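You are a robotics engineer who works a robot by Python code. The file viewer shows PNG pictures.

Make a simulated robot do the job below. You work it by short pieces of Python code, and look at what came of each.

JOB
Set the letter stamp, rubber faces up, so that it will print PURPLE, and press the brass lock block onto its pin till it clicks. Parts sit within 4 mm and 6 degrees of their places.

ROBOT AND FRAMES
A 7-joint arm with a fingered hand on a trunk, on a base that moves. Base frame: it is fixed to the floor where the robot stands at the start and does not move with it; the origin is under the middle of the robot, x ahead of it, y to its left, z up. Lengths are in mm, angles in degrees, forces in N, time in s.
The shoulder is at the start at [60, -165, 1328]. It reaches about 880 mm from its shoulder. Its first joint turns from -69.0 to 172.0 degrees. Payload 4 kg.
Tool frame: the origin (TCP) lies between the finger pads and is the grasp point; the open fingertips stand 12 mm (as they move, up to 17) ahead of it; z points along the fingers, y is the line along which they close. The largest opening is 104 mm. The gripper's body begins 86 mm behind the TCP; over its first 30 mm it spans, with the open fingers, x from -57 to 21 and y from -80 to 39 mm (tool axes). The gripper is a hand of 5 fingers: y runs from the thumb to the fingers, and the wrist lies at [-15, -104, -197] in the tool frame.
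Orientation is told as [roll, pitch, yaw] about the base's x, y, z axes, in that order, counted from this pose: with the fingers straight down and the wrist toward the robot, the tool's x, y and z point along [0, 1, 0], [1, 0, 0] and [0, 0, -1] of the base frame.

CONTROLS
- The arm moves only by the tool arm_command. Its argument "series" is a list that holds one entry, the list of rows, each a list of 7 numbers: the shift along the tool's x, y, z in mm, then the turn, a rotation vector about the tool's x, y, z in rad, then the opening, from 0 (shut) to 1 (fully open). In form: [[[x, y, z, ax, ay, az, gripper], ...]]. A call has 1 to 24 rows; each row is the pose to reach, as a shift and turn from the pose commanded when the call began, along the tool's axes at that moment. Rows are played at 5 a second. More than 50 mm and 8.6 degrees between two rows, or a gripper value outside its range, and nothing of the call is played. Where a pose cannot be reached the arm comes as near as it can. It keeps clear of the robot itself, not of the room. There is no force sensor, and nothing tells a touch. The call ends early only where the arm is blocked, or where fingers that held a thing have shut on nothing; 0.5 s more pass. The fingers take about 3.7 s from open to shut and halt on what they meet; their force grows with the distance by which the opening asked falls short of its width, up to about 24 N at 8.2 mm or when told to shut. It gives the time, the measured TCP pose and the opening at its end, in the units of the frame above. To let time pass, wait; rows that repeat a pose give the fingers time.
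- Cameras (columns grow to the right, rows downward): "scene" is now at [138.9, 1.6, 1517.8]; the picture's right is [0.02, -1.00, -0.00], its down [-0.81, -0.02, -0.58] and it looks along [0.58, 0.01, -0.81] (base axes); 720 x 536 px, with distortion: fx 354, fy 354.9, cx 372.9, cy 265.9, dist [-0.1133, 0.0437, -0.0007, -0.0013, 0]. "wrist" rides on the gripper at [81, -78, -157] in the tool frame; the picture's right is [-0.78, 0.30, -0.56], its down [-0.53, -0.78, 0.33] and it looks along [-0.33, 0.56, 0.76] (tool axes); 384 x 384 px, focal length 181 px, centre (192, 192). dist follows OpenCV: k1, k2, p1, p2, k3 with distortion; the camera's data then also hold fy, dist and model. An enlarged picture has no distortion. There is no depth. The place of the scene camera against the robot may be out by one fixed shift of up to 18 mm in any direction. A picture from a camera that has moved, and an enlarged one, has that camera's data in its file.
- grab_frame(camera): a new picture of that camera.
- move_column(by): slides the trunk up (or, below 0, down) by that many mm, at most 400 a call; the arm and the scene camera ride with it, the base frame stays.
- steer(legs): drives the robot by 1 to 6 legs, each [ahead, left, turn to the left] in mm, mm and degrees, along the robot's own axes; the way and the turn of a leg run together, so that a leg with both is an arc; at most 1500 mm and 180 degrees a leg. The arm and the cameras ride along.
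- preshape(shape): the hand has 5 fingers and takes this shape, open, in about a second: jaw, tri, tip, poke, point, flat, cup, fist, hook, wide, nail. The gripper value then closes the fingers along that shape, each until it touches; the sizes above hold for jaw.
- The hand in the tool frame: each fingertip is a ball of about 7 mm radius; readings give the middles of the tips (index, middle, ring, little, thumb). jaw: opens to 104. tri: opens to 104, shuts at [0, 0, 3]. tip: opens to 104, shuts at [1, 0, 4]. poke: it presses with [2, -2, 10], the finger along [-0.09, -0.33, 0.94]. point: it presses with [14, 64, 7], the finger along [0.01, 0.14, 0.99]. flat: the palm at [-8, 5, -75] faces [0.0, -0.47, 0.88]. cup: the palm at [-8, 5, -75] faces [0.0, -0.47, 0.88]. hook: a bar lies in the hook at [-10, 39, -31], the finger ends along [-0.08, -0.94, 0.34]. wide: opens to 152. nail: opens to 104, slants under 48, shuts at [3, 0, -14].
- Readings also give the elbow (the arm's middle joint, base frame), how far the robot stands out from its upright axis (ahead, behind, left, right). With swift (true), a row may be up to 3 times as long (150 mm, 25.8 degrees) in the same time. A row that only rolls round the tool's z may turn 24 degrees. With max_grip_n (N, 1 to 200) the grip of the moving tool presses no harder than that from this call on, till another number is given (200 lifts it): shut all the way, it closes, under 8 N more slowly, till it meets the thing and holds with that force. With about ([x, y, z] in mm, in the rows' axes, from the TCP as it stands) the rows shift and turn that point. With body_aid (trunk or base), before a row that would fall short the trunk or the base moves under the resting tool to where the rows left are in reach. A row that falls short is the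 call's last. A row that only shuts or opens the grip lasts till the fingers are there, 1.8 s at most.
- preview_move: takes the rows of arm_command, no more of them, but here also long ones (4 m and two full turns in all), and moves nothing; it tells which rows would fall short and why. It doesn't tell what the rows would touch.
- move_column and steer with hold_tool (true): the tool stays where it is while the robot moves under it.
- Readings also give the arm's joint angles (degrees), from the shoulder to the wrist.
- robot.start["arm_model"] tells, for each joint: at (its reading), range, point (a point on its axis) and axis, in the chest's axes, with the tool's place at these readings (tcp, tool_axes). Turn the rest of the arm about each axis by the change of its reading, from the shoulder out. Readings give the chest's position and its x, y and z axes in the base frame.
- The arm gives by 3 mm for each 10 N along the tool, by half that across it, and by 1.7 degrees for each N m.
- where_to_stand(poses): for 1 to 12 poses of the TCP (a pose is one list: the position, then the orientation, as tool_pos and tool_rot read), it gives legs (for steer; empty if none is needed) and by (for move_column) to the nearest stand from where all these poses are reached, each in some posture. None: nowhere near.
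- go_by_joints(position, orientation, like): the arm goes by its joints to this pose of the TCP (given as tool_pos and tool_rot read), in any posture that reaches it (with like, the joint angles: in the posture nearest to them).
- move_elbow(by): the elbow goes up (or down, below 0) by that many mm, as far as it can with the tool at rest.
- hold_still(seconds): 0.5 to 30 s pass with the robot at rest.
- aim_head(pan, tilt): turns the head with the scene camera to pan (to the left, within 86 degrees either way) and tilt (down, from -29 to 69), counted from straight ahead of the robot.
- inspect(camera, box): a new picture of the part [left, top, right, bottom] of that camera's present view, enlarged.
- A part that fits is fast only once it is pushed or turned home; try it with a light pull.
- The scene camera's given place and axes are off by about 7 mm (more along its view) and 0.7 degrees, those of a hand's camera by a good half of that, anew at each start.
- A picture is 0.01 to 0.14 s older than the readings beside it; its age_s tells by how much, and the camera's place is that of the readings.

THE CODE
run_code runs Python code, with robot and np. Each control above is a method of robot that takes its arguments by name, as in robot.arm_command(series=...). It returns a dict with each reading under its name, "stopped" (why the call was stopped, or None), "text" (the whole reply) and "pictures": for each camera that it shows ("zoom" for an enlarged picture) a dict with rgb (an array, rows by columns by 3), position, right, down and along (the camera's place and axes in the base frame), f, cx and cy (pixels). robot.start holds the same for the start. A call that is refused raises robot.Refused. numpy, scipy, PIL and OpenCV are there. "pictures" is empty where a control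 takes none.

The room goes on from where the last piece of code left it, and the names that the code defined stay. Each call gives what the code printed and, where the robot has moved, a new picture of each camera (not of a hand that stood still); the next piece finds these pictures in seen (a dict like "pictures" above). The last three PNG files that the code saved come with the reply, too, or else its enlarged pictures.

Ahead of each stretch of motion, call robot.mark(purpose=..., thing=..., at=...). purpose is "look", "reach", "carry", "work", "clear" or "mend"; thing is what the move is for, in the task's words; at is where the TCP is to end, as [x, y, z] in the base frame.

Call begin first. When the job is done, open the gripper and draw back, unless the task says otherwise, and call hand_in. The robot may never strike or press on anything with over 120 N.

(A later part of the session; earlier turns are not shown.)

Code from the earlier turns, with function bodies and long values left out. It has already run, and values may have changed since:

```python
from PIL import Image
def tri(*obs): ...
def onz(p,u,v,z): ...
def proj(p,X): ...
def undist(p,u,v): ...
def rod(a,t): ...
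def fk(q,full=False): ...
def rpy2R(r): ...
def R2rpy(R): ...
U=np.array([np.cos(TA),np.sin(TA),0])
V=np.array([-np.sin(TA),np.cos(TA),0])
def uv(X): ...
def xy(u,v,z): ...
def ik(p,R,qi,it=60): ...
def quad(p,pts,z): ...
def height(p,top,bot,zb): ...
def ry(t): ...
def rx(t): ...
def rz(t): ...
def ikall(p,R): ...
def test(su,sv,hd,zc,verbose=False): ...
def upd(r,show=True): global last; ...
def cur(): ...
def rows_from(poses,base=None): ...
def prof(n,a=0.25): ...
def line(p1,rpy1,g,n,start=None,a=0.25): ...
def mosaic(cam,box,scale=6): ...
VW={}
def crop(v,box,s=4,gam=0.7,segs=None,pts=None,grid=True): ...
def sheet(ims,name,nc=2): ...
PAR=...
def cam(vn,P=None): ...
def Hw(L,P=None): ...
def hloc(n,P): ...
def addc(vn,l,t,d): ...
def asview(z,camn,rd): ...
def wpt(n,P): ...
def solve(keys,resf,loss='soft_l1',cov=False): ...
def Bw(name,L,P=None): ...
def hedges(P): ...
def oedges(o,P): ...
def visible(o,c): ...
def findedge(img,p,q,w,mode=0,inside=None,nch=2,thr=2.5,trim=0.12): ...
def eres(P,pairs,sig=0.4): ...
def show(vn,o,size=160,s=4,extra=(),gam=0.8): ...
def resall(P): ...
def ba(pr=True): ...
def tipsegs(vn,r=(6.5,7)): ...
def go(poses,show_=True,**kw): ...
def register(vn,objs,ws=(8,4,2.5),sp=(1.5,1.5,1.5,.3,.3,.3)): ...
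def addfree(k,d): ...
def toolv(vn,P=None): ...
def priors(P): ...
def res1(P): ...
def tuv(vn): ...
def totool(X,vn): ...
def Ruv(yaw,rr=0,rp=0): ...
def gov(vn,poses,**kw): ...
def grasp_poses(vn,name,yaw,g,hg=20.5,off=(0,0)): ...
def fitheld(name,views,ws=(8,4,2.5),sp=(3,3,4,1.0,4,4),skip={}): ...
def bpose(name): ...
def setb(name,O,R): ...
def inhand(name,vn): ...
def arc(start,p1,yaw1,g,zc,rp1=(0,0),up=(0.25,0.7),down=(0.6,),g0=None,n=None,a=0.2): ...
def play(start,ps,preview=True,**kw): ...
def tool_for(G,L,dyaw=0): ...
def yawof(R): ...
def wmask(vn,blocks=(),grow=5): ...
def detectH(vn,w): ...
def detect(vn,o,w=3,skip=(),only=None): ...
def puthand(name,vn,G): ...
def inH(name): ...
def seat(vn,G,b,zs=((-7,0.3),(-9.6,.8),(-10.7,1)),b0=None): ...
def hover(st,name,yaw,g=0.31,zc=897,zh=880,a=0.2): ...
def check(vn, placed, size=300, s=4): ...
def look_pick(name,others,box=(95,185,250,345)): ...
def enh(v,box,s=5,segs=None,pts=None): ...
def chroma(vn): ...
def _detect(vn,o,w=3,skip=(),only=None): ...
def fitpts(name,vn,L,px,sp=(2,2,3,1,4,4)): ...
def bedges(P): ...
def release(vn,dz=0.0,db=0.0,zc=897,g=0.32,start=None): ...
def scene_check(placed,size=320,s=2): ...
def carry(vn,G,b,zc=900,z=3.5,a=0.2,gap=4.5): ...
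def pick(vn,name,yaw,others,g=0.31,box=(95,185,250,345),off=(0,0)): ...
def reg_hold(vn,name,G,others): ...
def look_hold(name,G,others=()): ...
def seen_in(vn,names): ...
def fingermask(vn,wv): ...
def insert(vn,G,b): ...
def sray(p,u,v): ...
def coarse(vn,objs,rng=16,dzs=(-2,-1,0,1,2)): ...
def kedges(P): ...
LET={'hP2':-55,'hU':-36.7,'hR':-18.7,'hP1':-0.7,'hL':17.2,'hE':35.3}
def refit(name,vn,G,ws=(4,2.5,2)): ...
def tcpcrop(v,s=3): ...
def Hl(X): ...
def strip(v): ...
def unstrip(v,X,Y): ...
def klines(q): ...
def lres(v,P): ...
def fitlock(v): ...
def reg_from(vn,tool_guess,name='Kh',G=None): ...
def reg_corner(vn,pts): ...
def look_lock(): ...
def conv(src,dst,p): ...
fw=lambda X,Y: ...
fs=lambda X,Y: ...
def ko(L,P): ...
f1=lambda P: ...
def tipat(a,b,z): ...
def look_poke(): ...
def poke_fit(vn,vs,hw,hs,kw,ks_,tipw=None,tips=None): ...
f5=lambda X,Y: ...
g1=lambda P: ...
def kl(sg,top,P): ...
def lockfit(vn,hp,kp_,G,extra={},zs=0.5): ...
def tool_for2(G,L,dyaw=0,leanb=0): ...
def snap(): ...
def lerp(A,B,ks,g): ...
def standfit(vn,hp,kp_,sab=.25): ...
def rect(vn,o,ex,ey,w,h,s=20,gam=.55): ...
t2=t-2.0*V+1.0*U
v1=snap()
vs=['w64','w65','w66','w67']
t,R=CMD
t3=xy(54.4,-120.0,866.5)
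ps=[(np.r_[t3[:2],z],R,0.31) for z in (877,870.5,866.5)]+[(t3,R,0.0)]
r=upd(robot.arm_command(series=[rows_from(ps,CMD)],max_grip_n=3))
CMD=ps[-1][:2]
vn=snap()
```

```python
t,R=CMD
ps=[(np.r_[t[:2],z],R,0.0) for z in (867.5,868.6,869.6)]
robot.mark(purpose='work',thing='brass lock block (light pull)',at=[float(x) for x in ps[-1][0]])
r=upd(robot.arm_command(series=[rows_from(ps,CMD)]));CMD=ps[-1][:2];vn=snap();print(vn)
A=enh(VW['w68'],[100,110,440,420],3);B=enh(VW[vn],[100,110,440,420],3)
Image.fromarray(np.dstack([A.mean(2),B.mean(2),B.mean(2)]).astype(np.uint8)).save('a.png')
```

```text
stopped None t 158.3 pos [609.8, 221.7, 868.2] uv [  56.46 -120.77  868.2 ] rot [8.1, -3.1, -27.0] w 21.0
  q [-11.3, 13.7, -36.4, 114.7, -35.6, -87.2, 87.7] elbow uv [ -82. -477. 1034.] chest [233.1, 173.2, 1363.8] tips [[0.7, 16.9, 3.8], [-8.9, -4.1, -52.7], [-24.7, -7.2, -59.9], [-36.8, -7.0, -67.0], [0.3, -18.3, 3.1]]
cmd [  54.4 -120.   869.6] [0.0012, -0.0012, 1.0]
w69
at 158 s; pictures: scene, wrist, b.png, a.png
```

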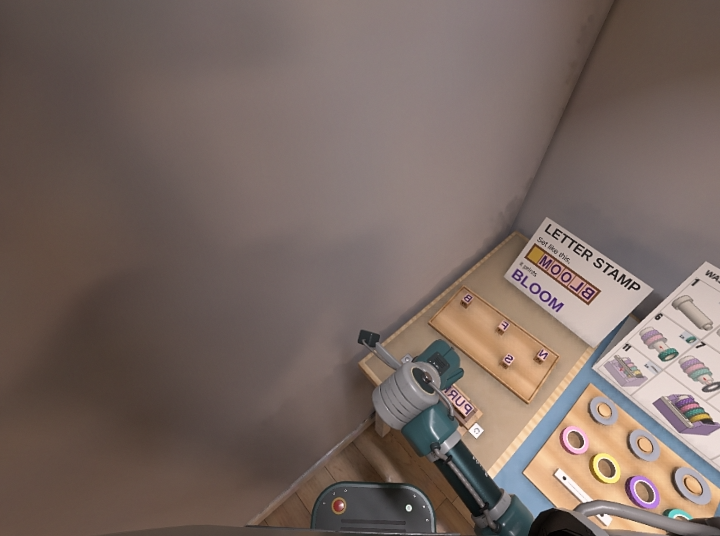

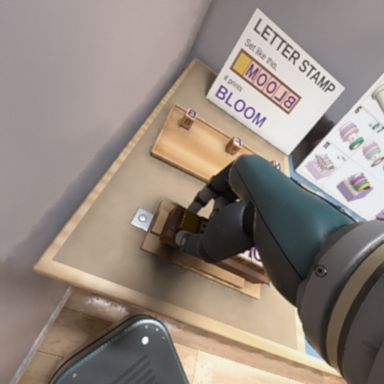

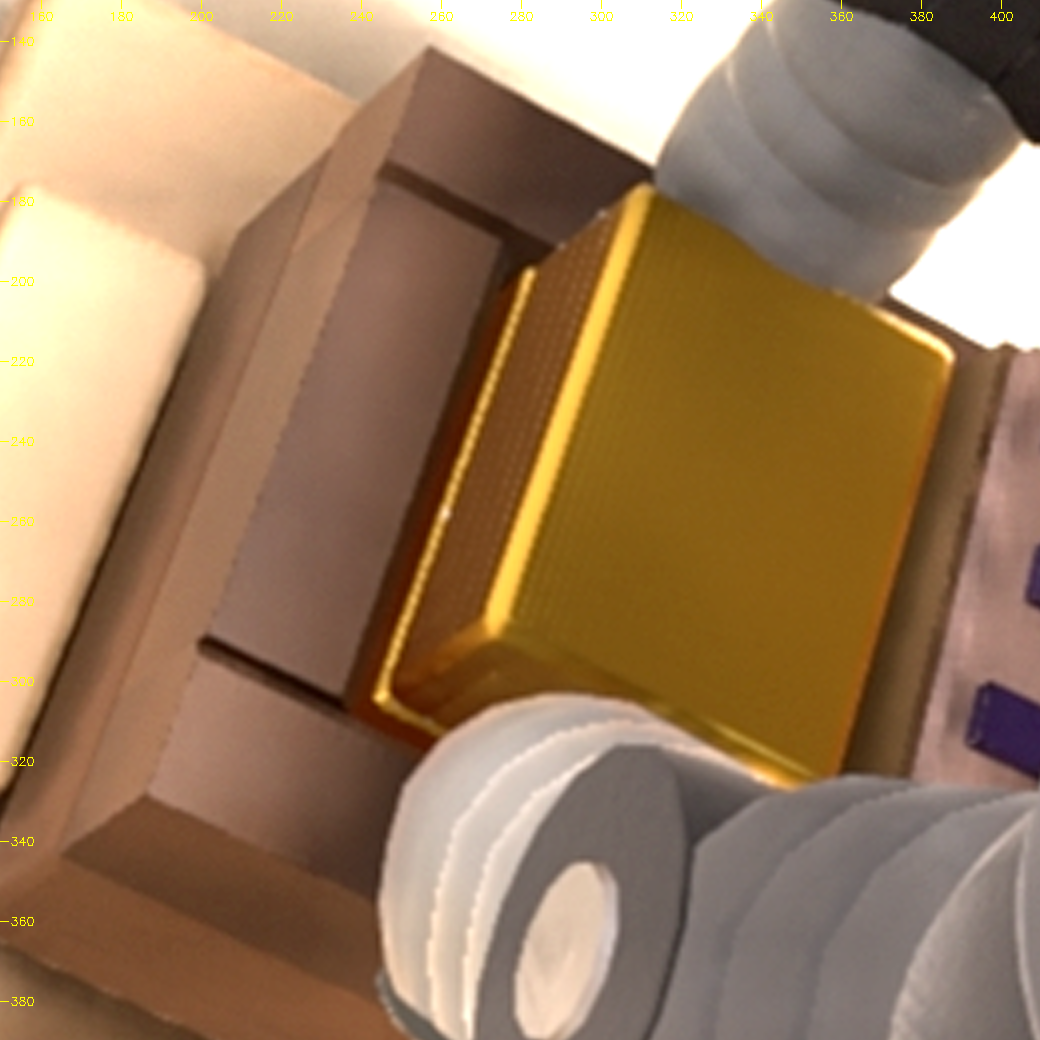

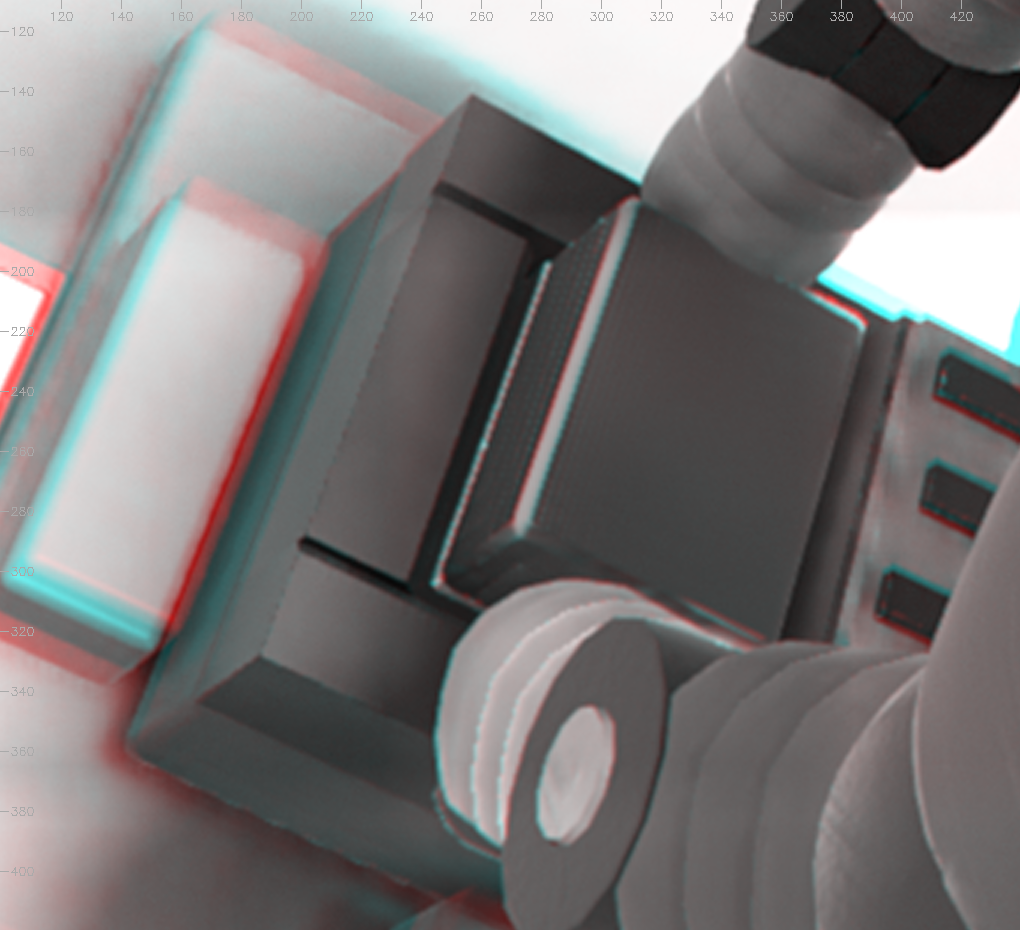

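```python
t,R=CMD;t0=np.r_[t[:2],866.2];tE=xy(50,-330,945)
ps=[(np.r_[t[:2],867.6],R,0.0),(t0,R,0.0),(t0,R,0.33)]+[(np.r_[t[:2],z],R,0.33) for z in (870,882,898)]
for k,z,g in ((.04,914,.4),(.16,928,.47),(.35,938,.54),(.56,943,.6),(.77,945,.66),(.93,945,.7),(1,945,.7)):
    ps.append((np.r_[(t+(tE-t)*k)[:2],z],R,g))
robot.mark(purpose='clear',thing='letter stamp',at=[float(x) for x in tE])
if play(CMD,ps):
    CMD=ps[-1][:2]
    S=mosaic('scene',[385,348,505,438],scale=9);Image.fromarray(S['rgb']).save('a.png')
    Image.fromarray(scene_check(LET,480,2.2)).save('b.png')
```

```text
NOT PLAYED 0 would fall short: row 12, 13 (row 12: joint 4 at its end (1 is at the shoulder); short by 23.0 mm and 0.0 degrees; the last pose is in reach with the trunk moved by 50.0 mm; with body_aid the robot looks for a place from which the rows are in reach)
fingertips at the last pose, as now bent (base frame): [[527.0, 29.0, 942.0], [499.0, 26.0, 996.0], [488.0, 11.0, 1000.0], [482.0, 0.0, 1004.0], [495.0, 45.0, 941.0]]
at 158 s; pictures: scene, wrist
```

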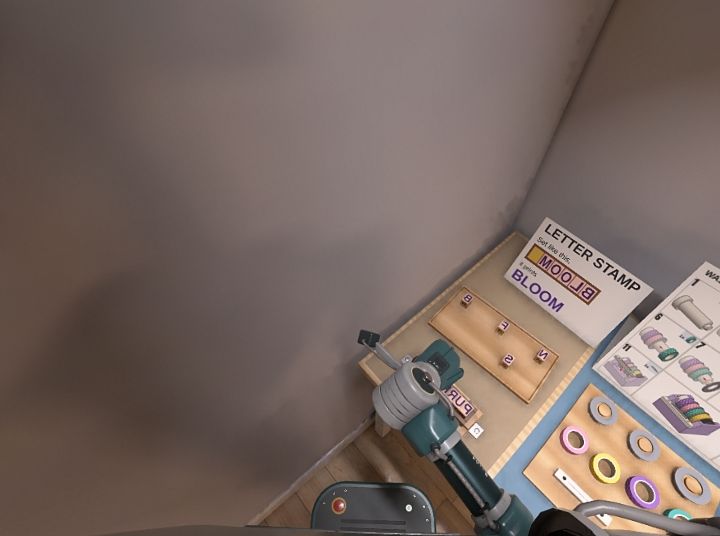

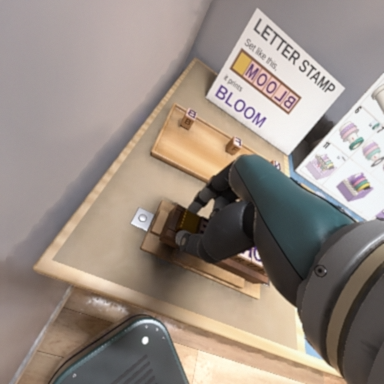

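```python
def retreat(u,v,zE):
    t,R=CMD;t0=np.r_[t[:2],866.2];tE=xy(u,v,zE)
    ps=[(np.r_[t[:2],867.6],R,0.0),(t0,R,0.0),(t0,R,0.33)]+[(np.r_[t[:2],z],R,0.33) for z in (870,882,898)]
    for k,z,g in ((.04,.4,.4),(.16,.7,.47),(.35,.9,.54),(.56,1,.6),(.77,1,.66),(.93,1,.7),(1,1,.7)):
        ps.append((np.r_[(t+(tE-t)*k)[:2],898+(zE-898)*z],R,g))
    return ps
for e in [(85,-320,932),(100,-325,930),(70,-310,925)]:
    print(e,robot.preview_move(series=[rows_from(retreat(*e),CMD)])['text'].split('\n')[0])
```

```text
(85, -320, 932) every row is in reach
(100, -325, 930) every row is in reach
(70, -310, 925) every row is in reach
at 158 s; pictures: scene, wrist
```

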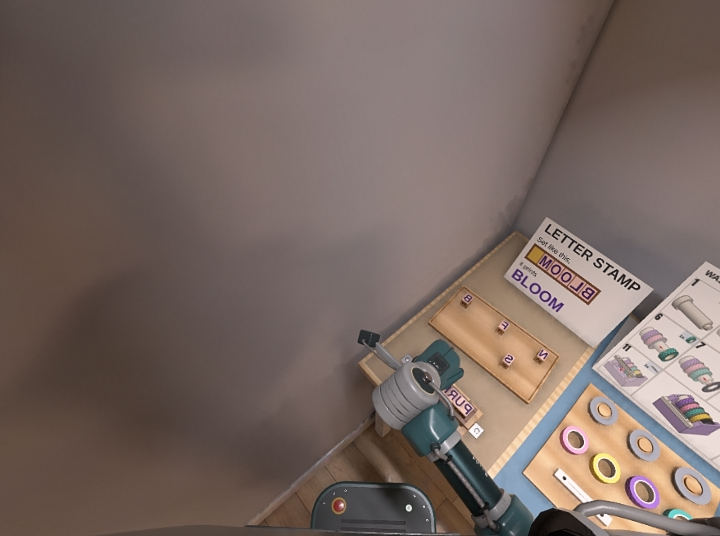

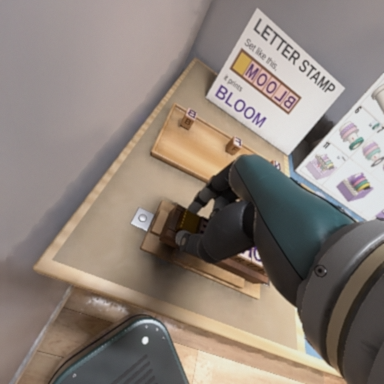

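```python
ps=retreat(88,-328,930);tE,R=ps[-1][:2]
c=seen['scene'];pp=lambda X:np.round([c['cx']+c['f']*np.dot(X-c['position'],c['right'])/np.dot(X-c['position'],c['along']),c['cy']+c['f']*np.dot(X-c['position'],c['down'])/np.dot(X-c['position'],c['along'])])
print(pp(tE+R@[81,-78,-157]),pp(Hw([0,-72,0])),pp(Hw([0,72,0])))
robot.mark(purpose='clear',thing='letter stamp',at=[float(x) for x in tE])
if play(CMD,ps):
    CMD=ps[-1][:2]
    S=mosaic('scene',[385,348,505,438],scale=9);Image.fromarray(S['rgb']).save('a.png')
    Image.fromarray(scene_check(LET,480,2.2)).save('b.png')
```

```text
[503. 435.] [472. 428.] [415. 370.]
stopped None t 162.9 pos [546.3, 21.1, 929.6] uv [  87.32 -328.91  929.6 ] rot [8.1, -3.3, -27.0] w 75.6
  q [-48.4, 43.7, -13.3, 140.9, -25.3, -75.9, 99.4] elbow uv [ -50. -678. 1183.] chest [232.0, 171.6, 1364.0] tips [[0.4, 42.3, 3.6], [-10.1, -4.3, -47.1], [-25.1, -7.3, -55.1], [-35.9, -8.5, -62.3], [-0.3, -44.9, 2.0]]
   ["joints allow a turn about the tool's z of: [70.0, -170.0]"]
s70 [-0.34  0.66  0.05  0.12  0.03  0.02] med 0.11 n 60 out 3
hP2 in holder: bottom a,b,z [  0.32 -55.51 -10.81] yaw 0.02 lean a,b [ 0. -0.]
hU in holder: bottom a,b,z [  0.15 -37.2  -10.81] yaw 0.13 lean a,b [0. 0.]
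hR in holder: bottom a,b,z [ -0.03 -19.15 -10.81] yaw 0.23 lean a,b [0. 0.]
hP1 in holder: bottom a,b,z [  0.01  -1.19 -10.81] yaw 0.31 lean a,b [0. 0.]
hL in holder: bottom a,b,z [ -0.11  16.97 -10.81] yaw 0.46 lean a,b [ 0. -0.]
hE in holder: bottom a,b,z [ -0.15  35.1  -10.81] yaw 1.68 lean a,b [ 0. -0.]
at 163 s; pictures: scene, wrist, a.png, b.png
```

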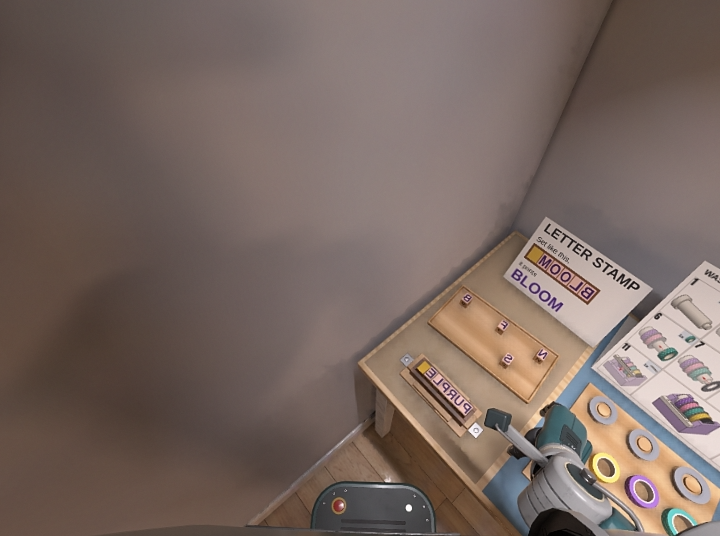

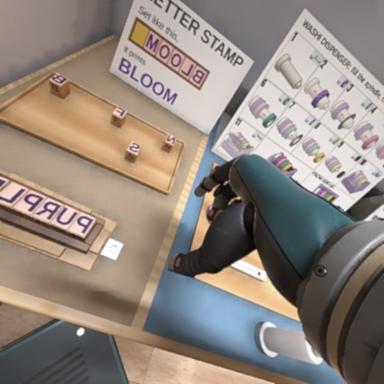

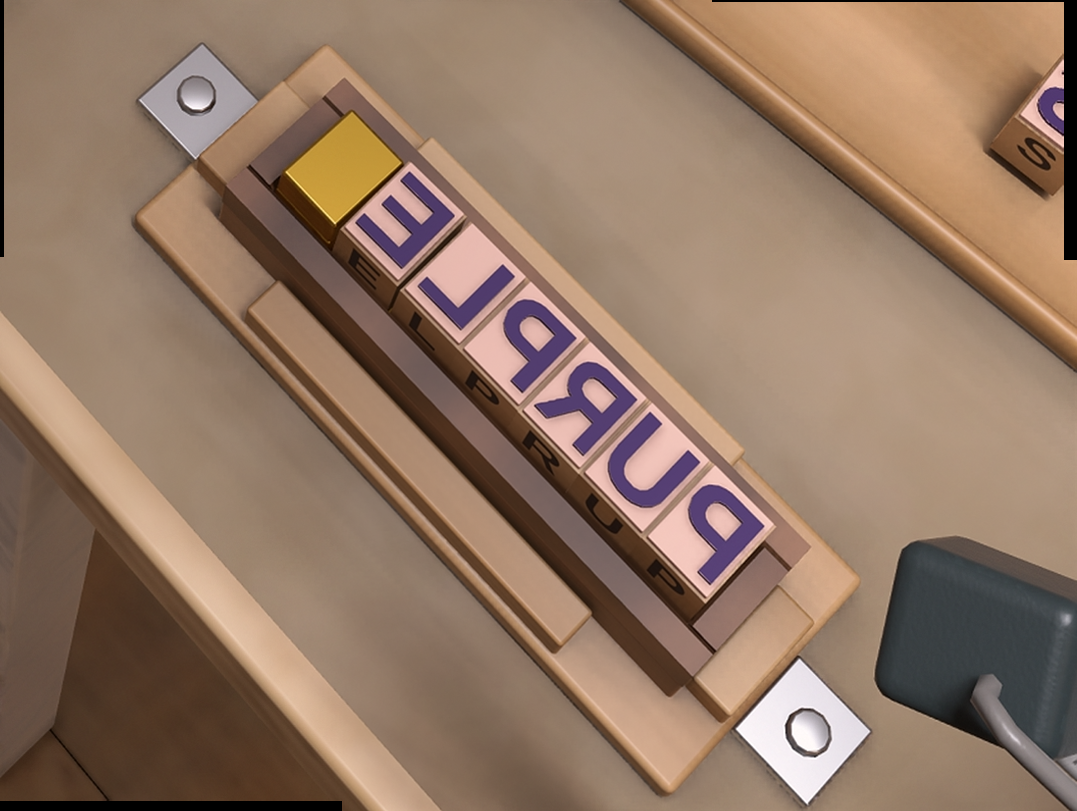

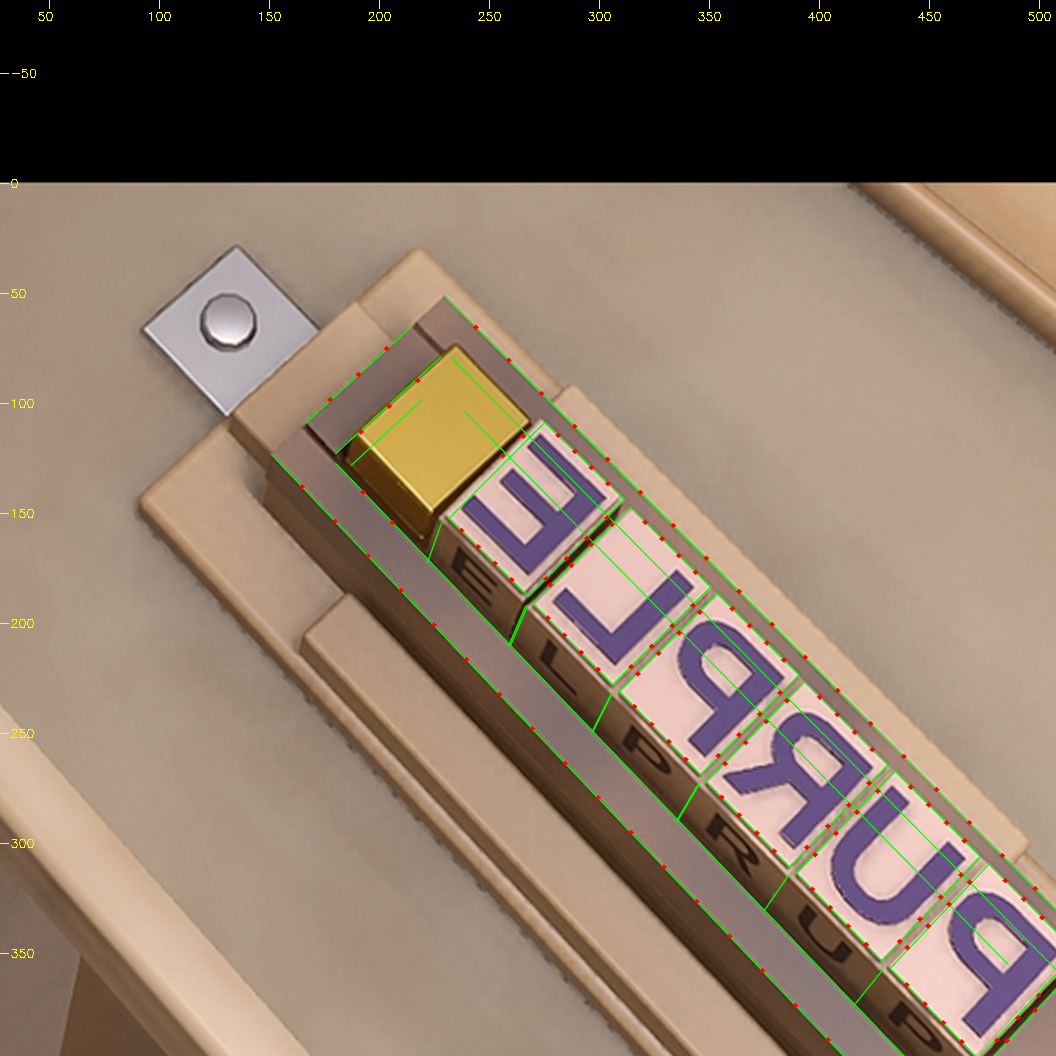

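```python
VW['s71']=mosaic('scene',[408,356,452,392],scale=18);PAR['v_s71']=PAR['v_s70'].copy()
Image.fromarray(crop(VW['s71'],[40,30,700,620],1.7,0.6)).save('a.png')
ims=[]
for v in ['s48','s49','s50','s70']:
    try: ims.append(rect(v,[-11.96,70,24],[0,-1,0],[0,0,-1],70,30,9))
    except Exception as e: print(v,e)
sheet(ims,'b.png',2)
print([ (k,VW[k]['rgb'].shape) for k in VW if k.startswith('s')])
W=mosaic('wrist',[0,160,125,280]);VW['w71']=W;PAR['v_w71']=np.zeros(6);Image.fromarray(W['rgb']).resize((W['rgb'].shape[1]*3//2,W['rgb'].shape[0]*3//2),Image.BICUBIC).save('c.png')
```

```text
[('s1', (992, 1021, 3)), ('s2', (1341, 1054, 3)), ('s3', (1019, 965, 3)), ('s0', (540, 720, 3)), ('s4', (1015, 1019, 3)), ('s5', (539, 720, 3)), ('s6', (540, 719, 3)), ('s9', (981, 735, 3)), ('s15', (540, 720, 3)), ('s20', (540, 720, 3)), ('s26', (540, 720, 3)), ('sw', (677, 728, 3)), ('sx', (745, 723, 3)), ('s31', (540, 720, 3)), ('s0k', (540, 720, 3)), ('s36', (540, 720, 3)), ('s48', (540, 719, 3)), ('s48z', (540, 720, 3)), ('s49', (540, 720, 3)), ('s50', (540, 720, 3)), ('s70', (540, 720, 3)), ('s71', (629, 779, 3))]
at 163 s; pictures: a.png, b.png, c.png
```

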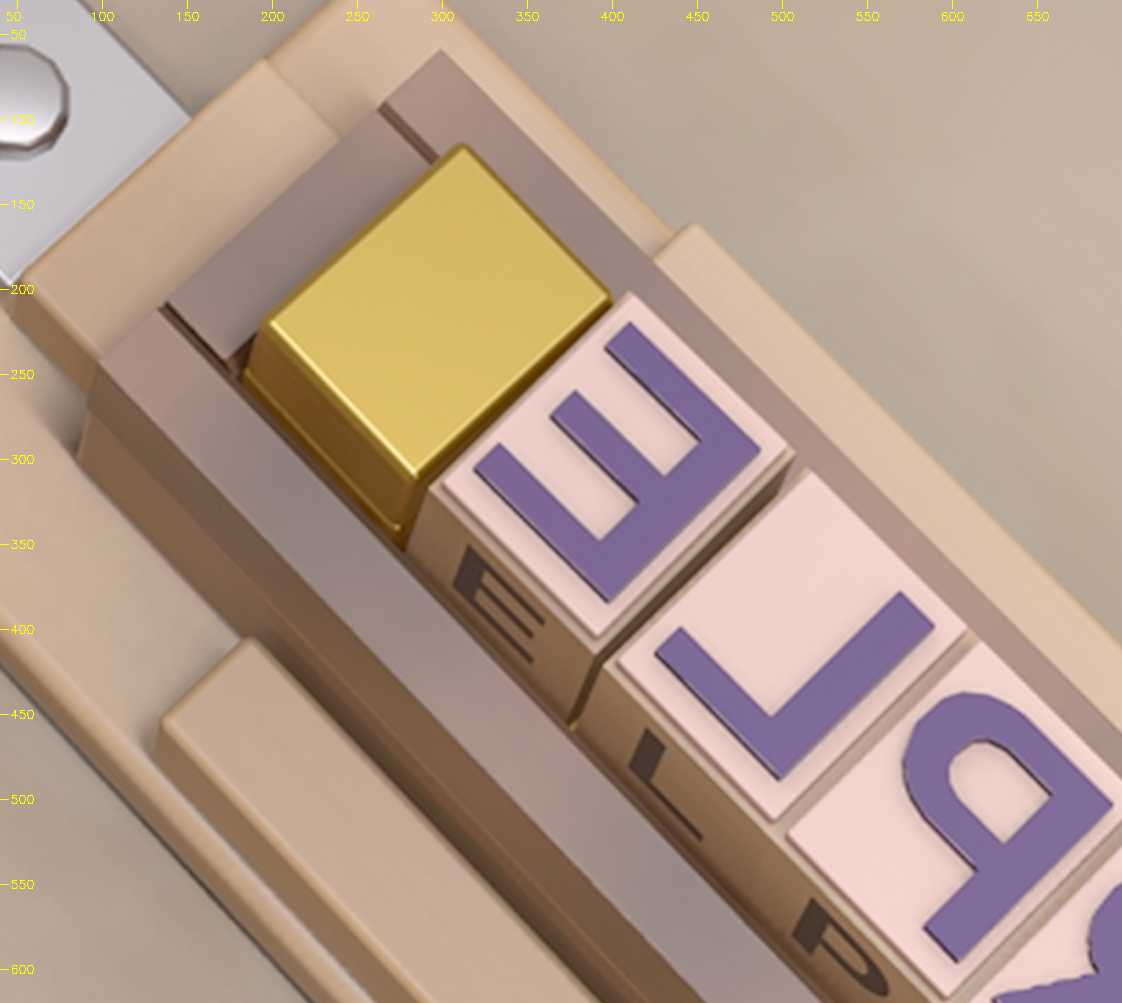

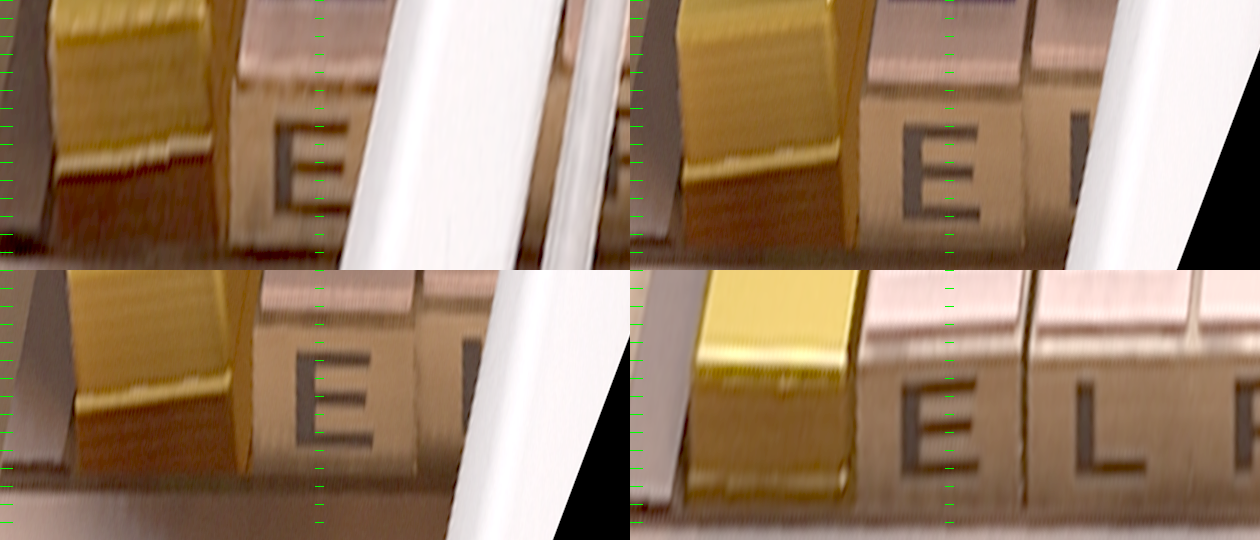

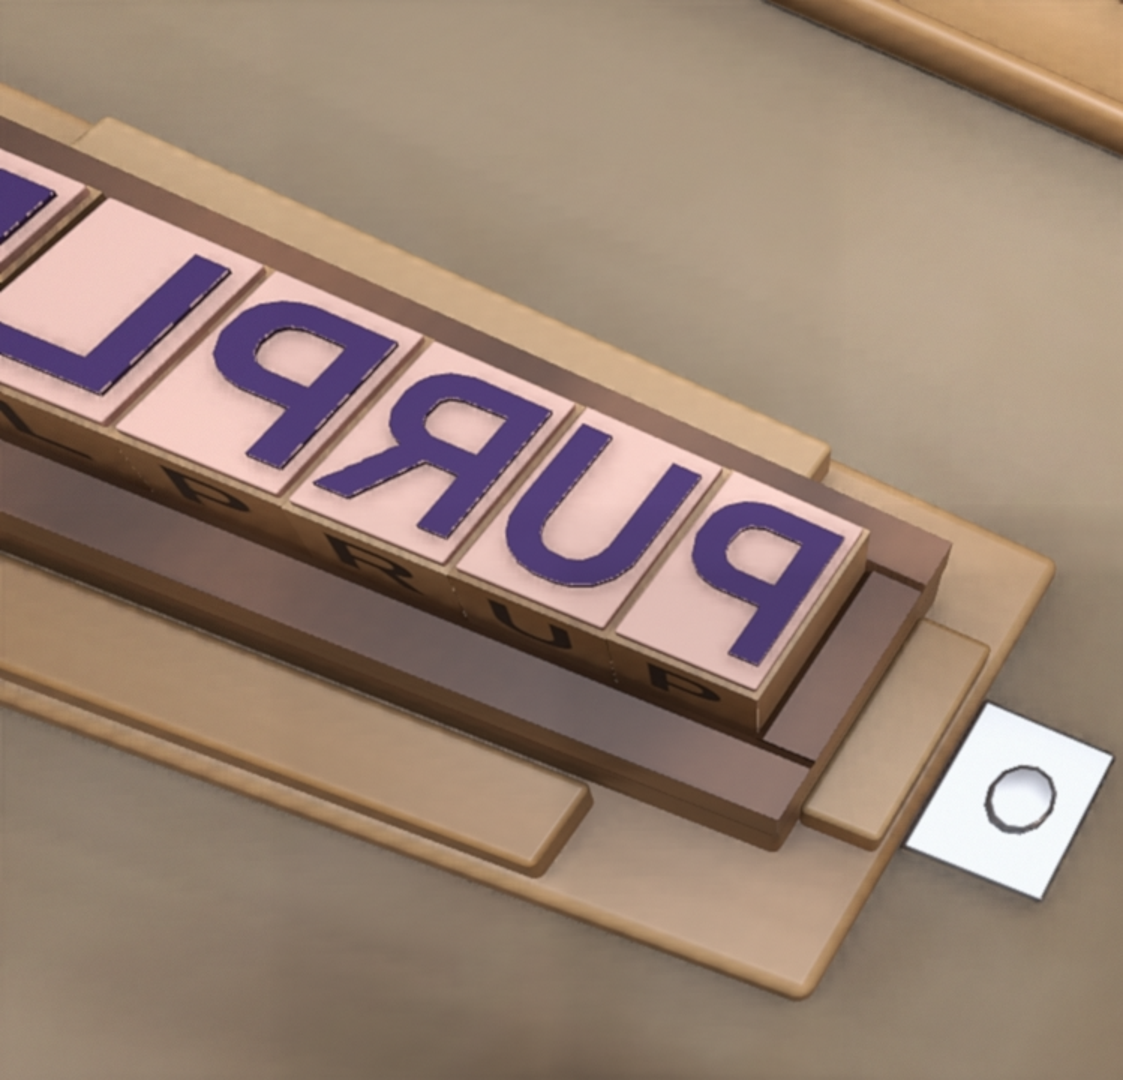

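Request:
hand_in()

```text
Handed in.
```

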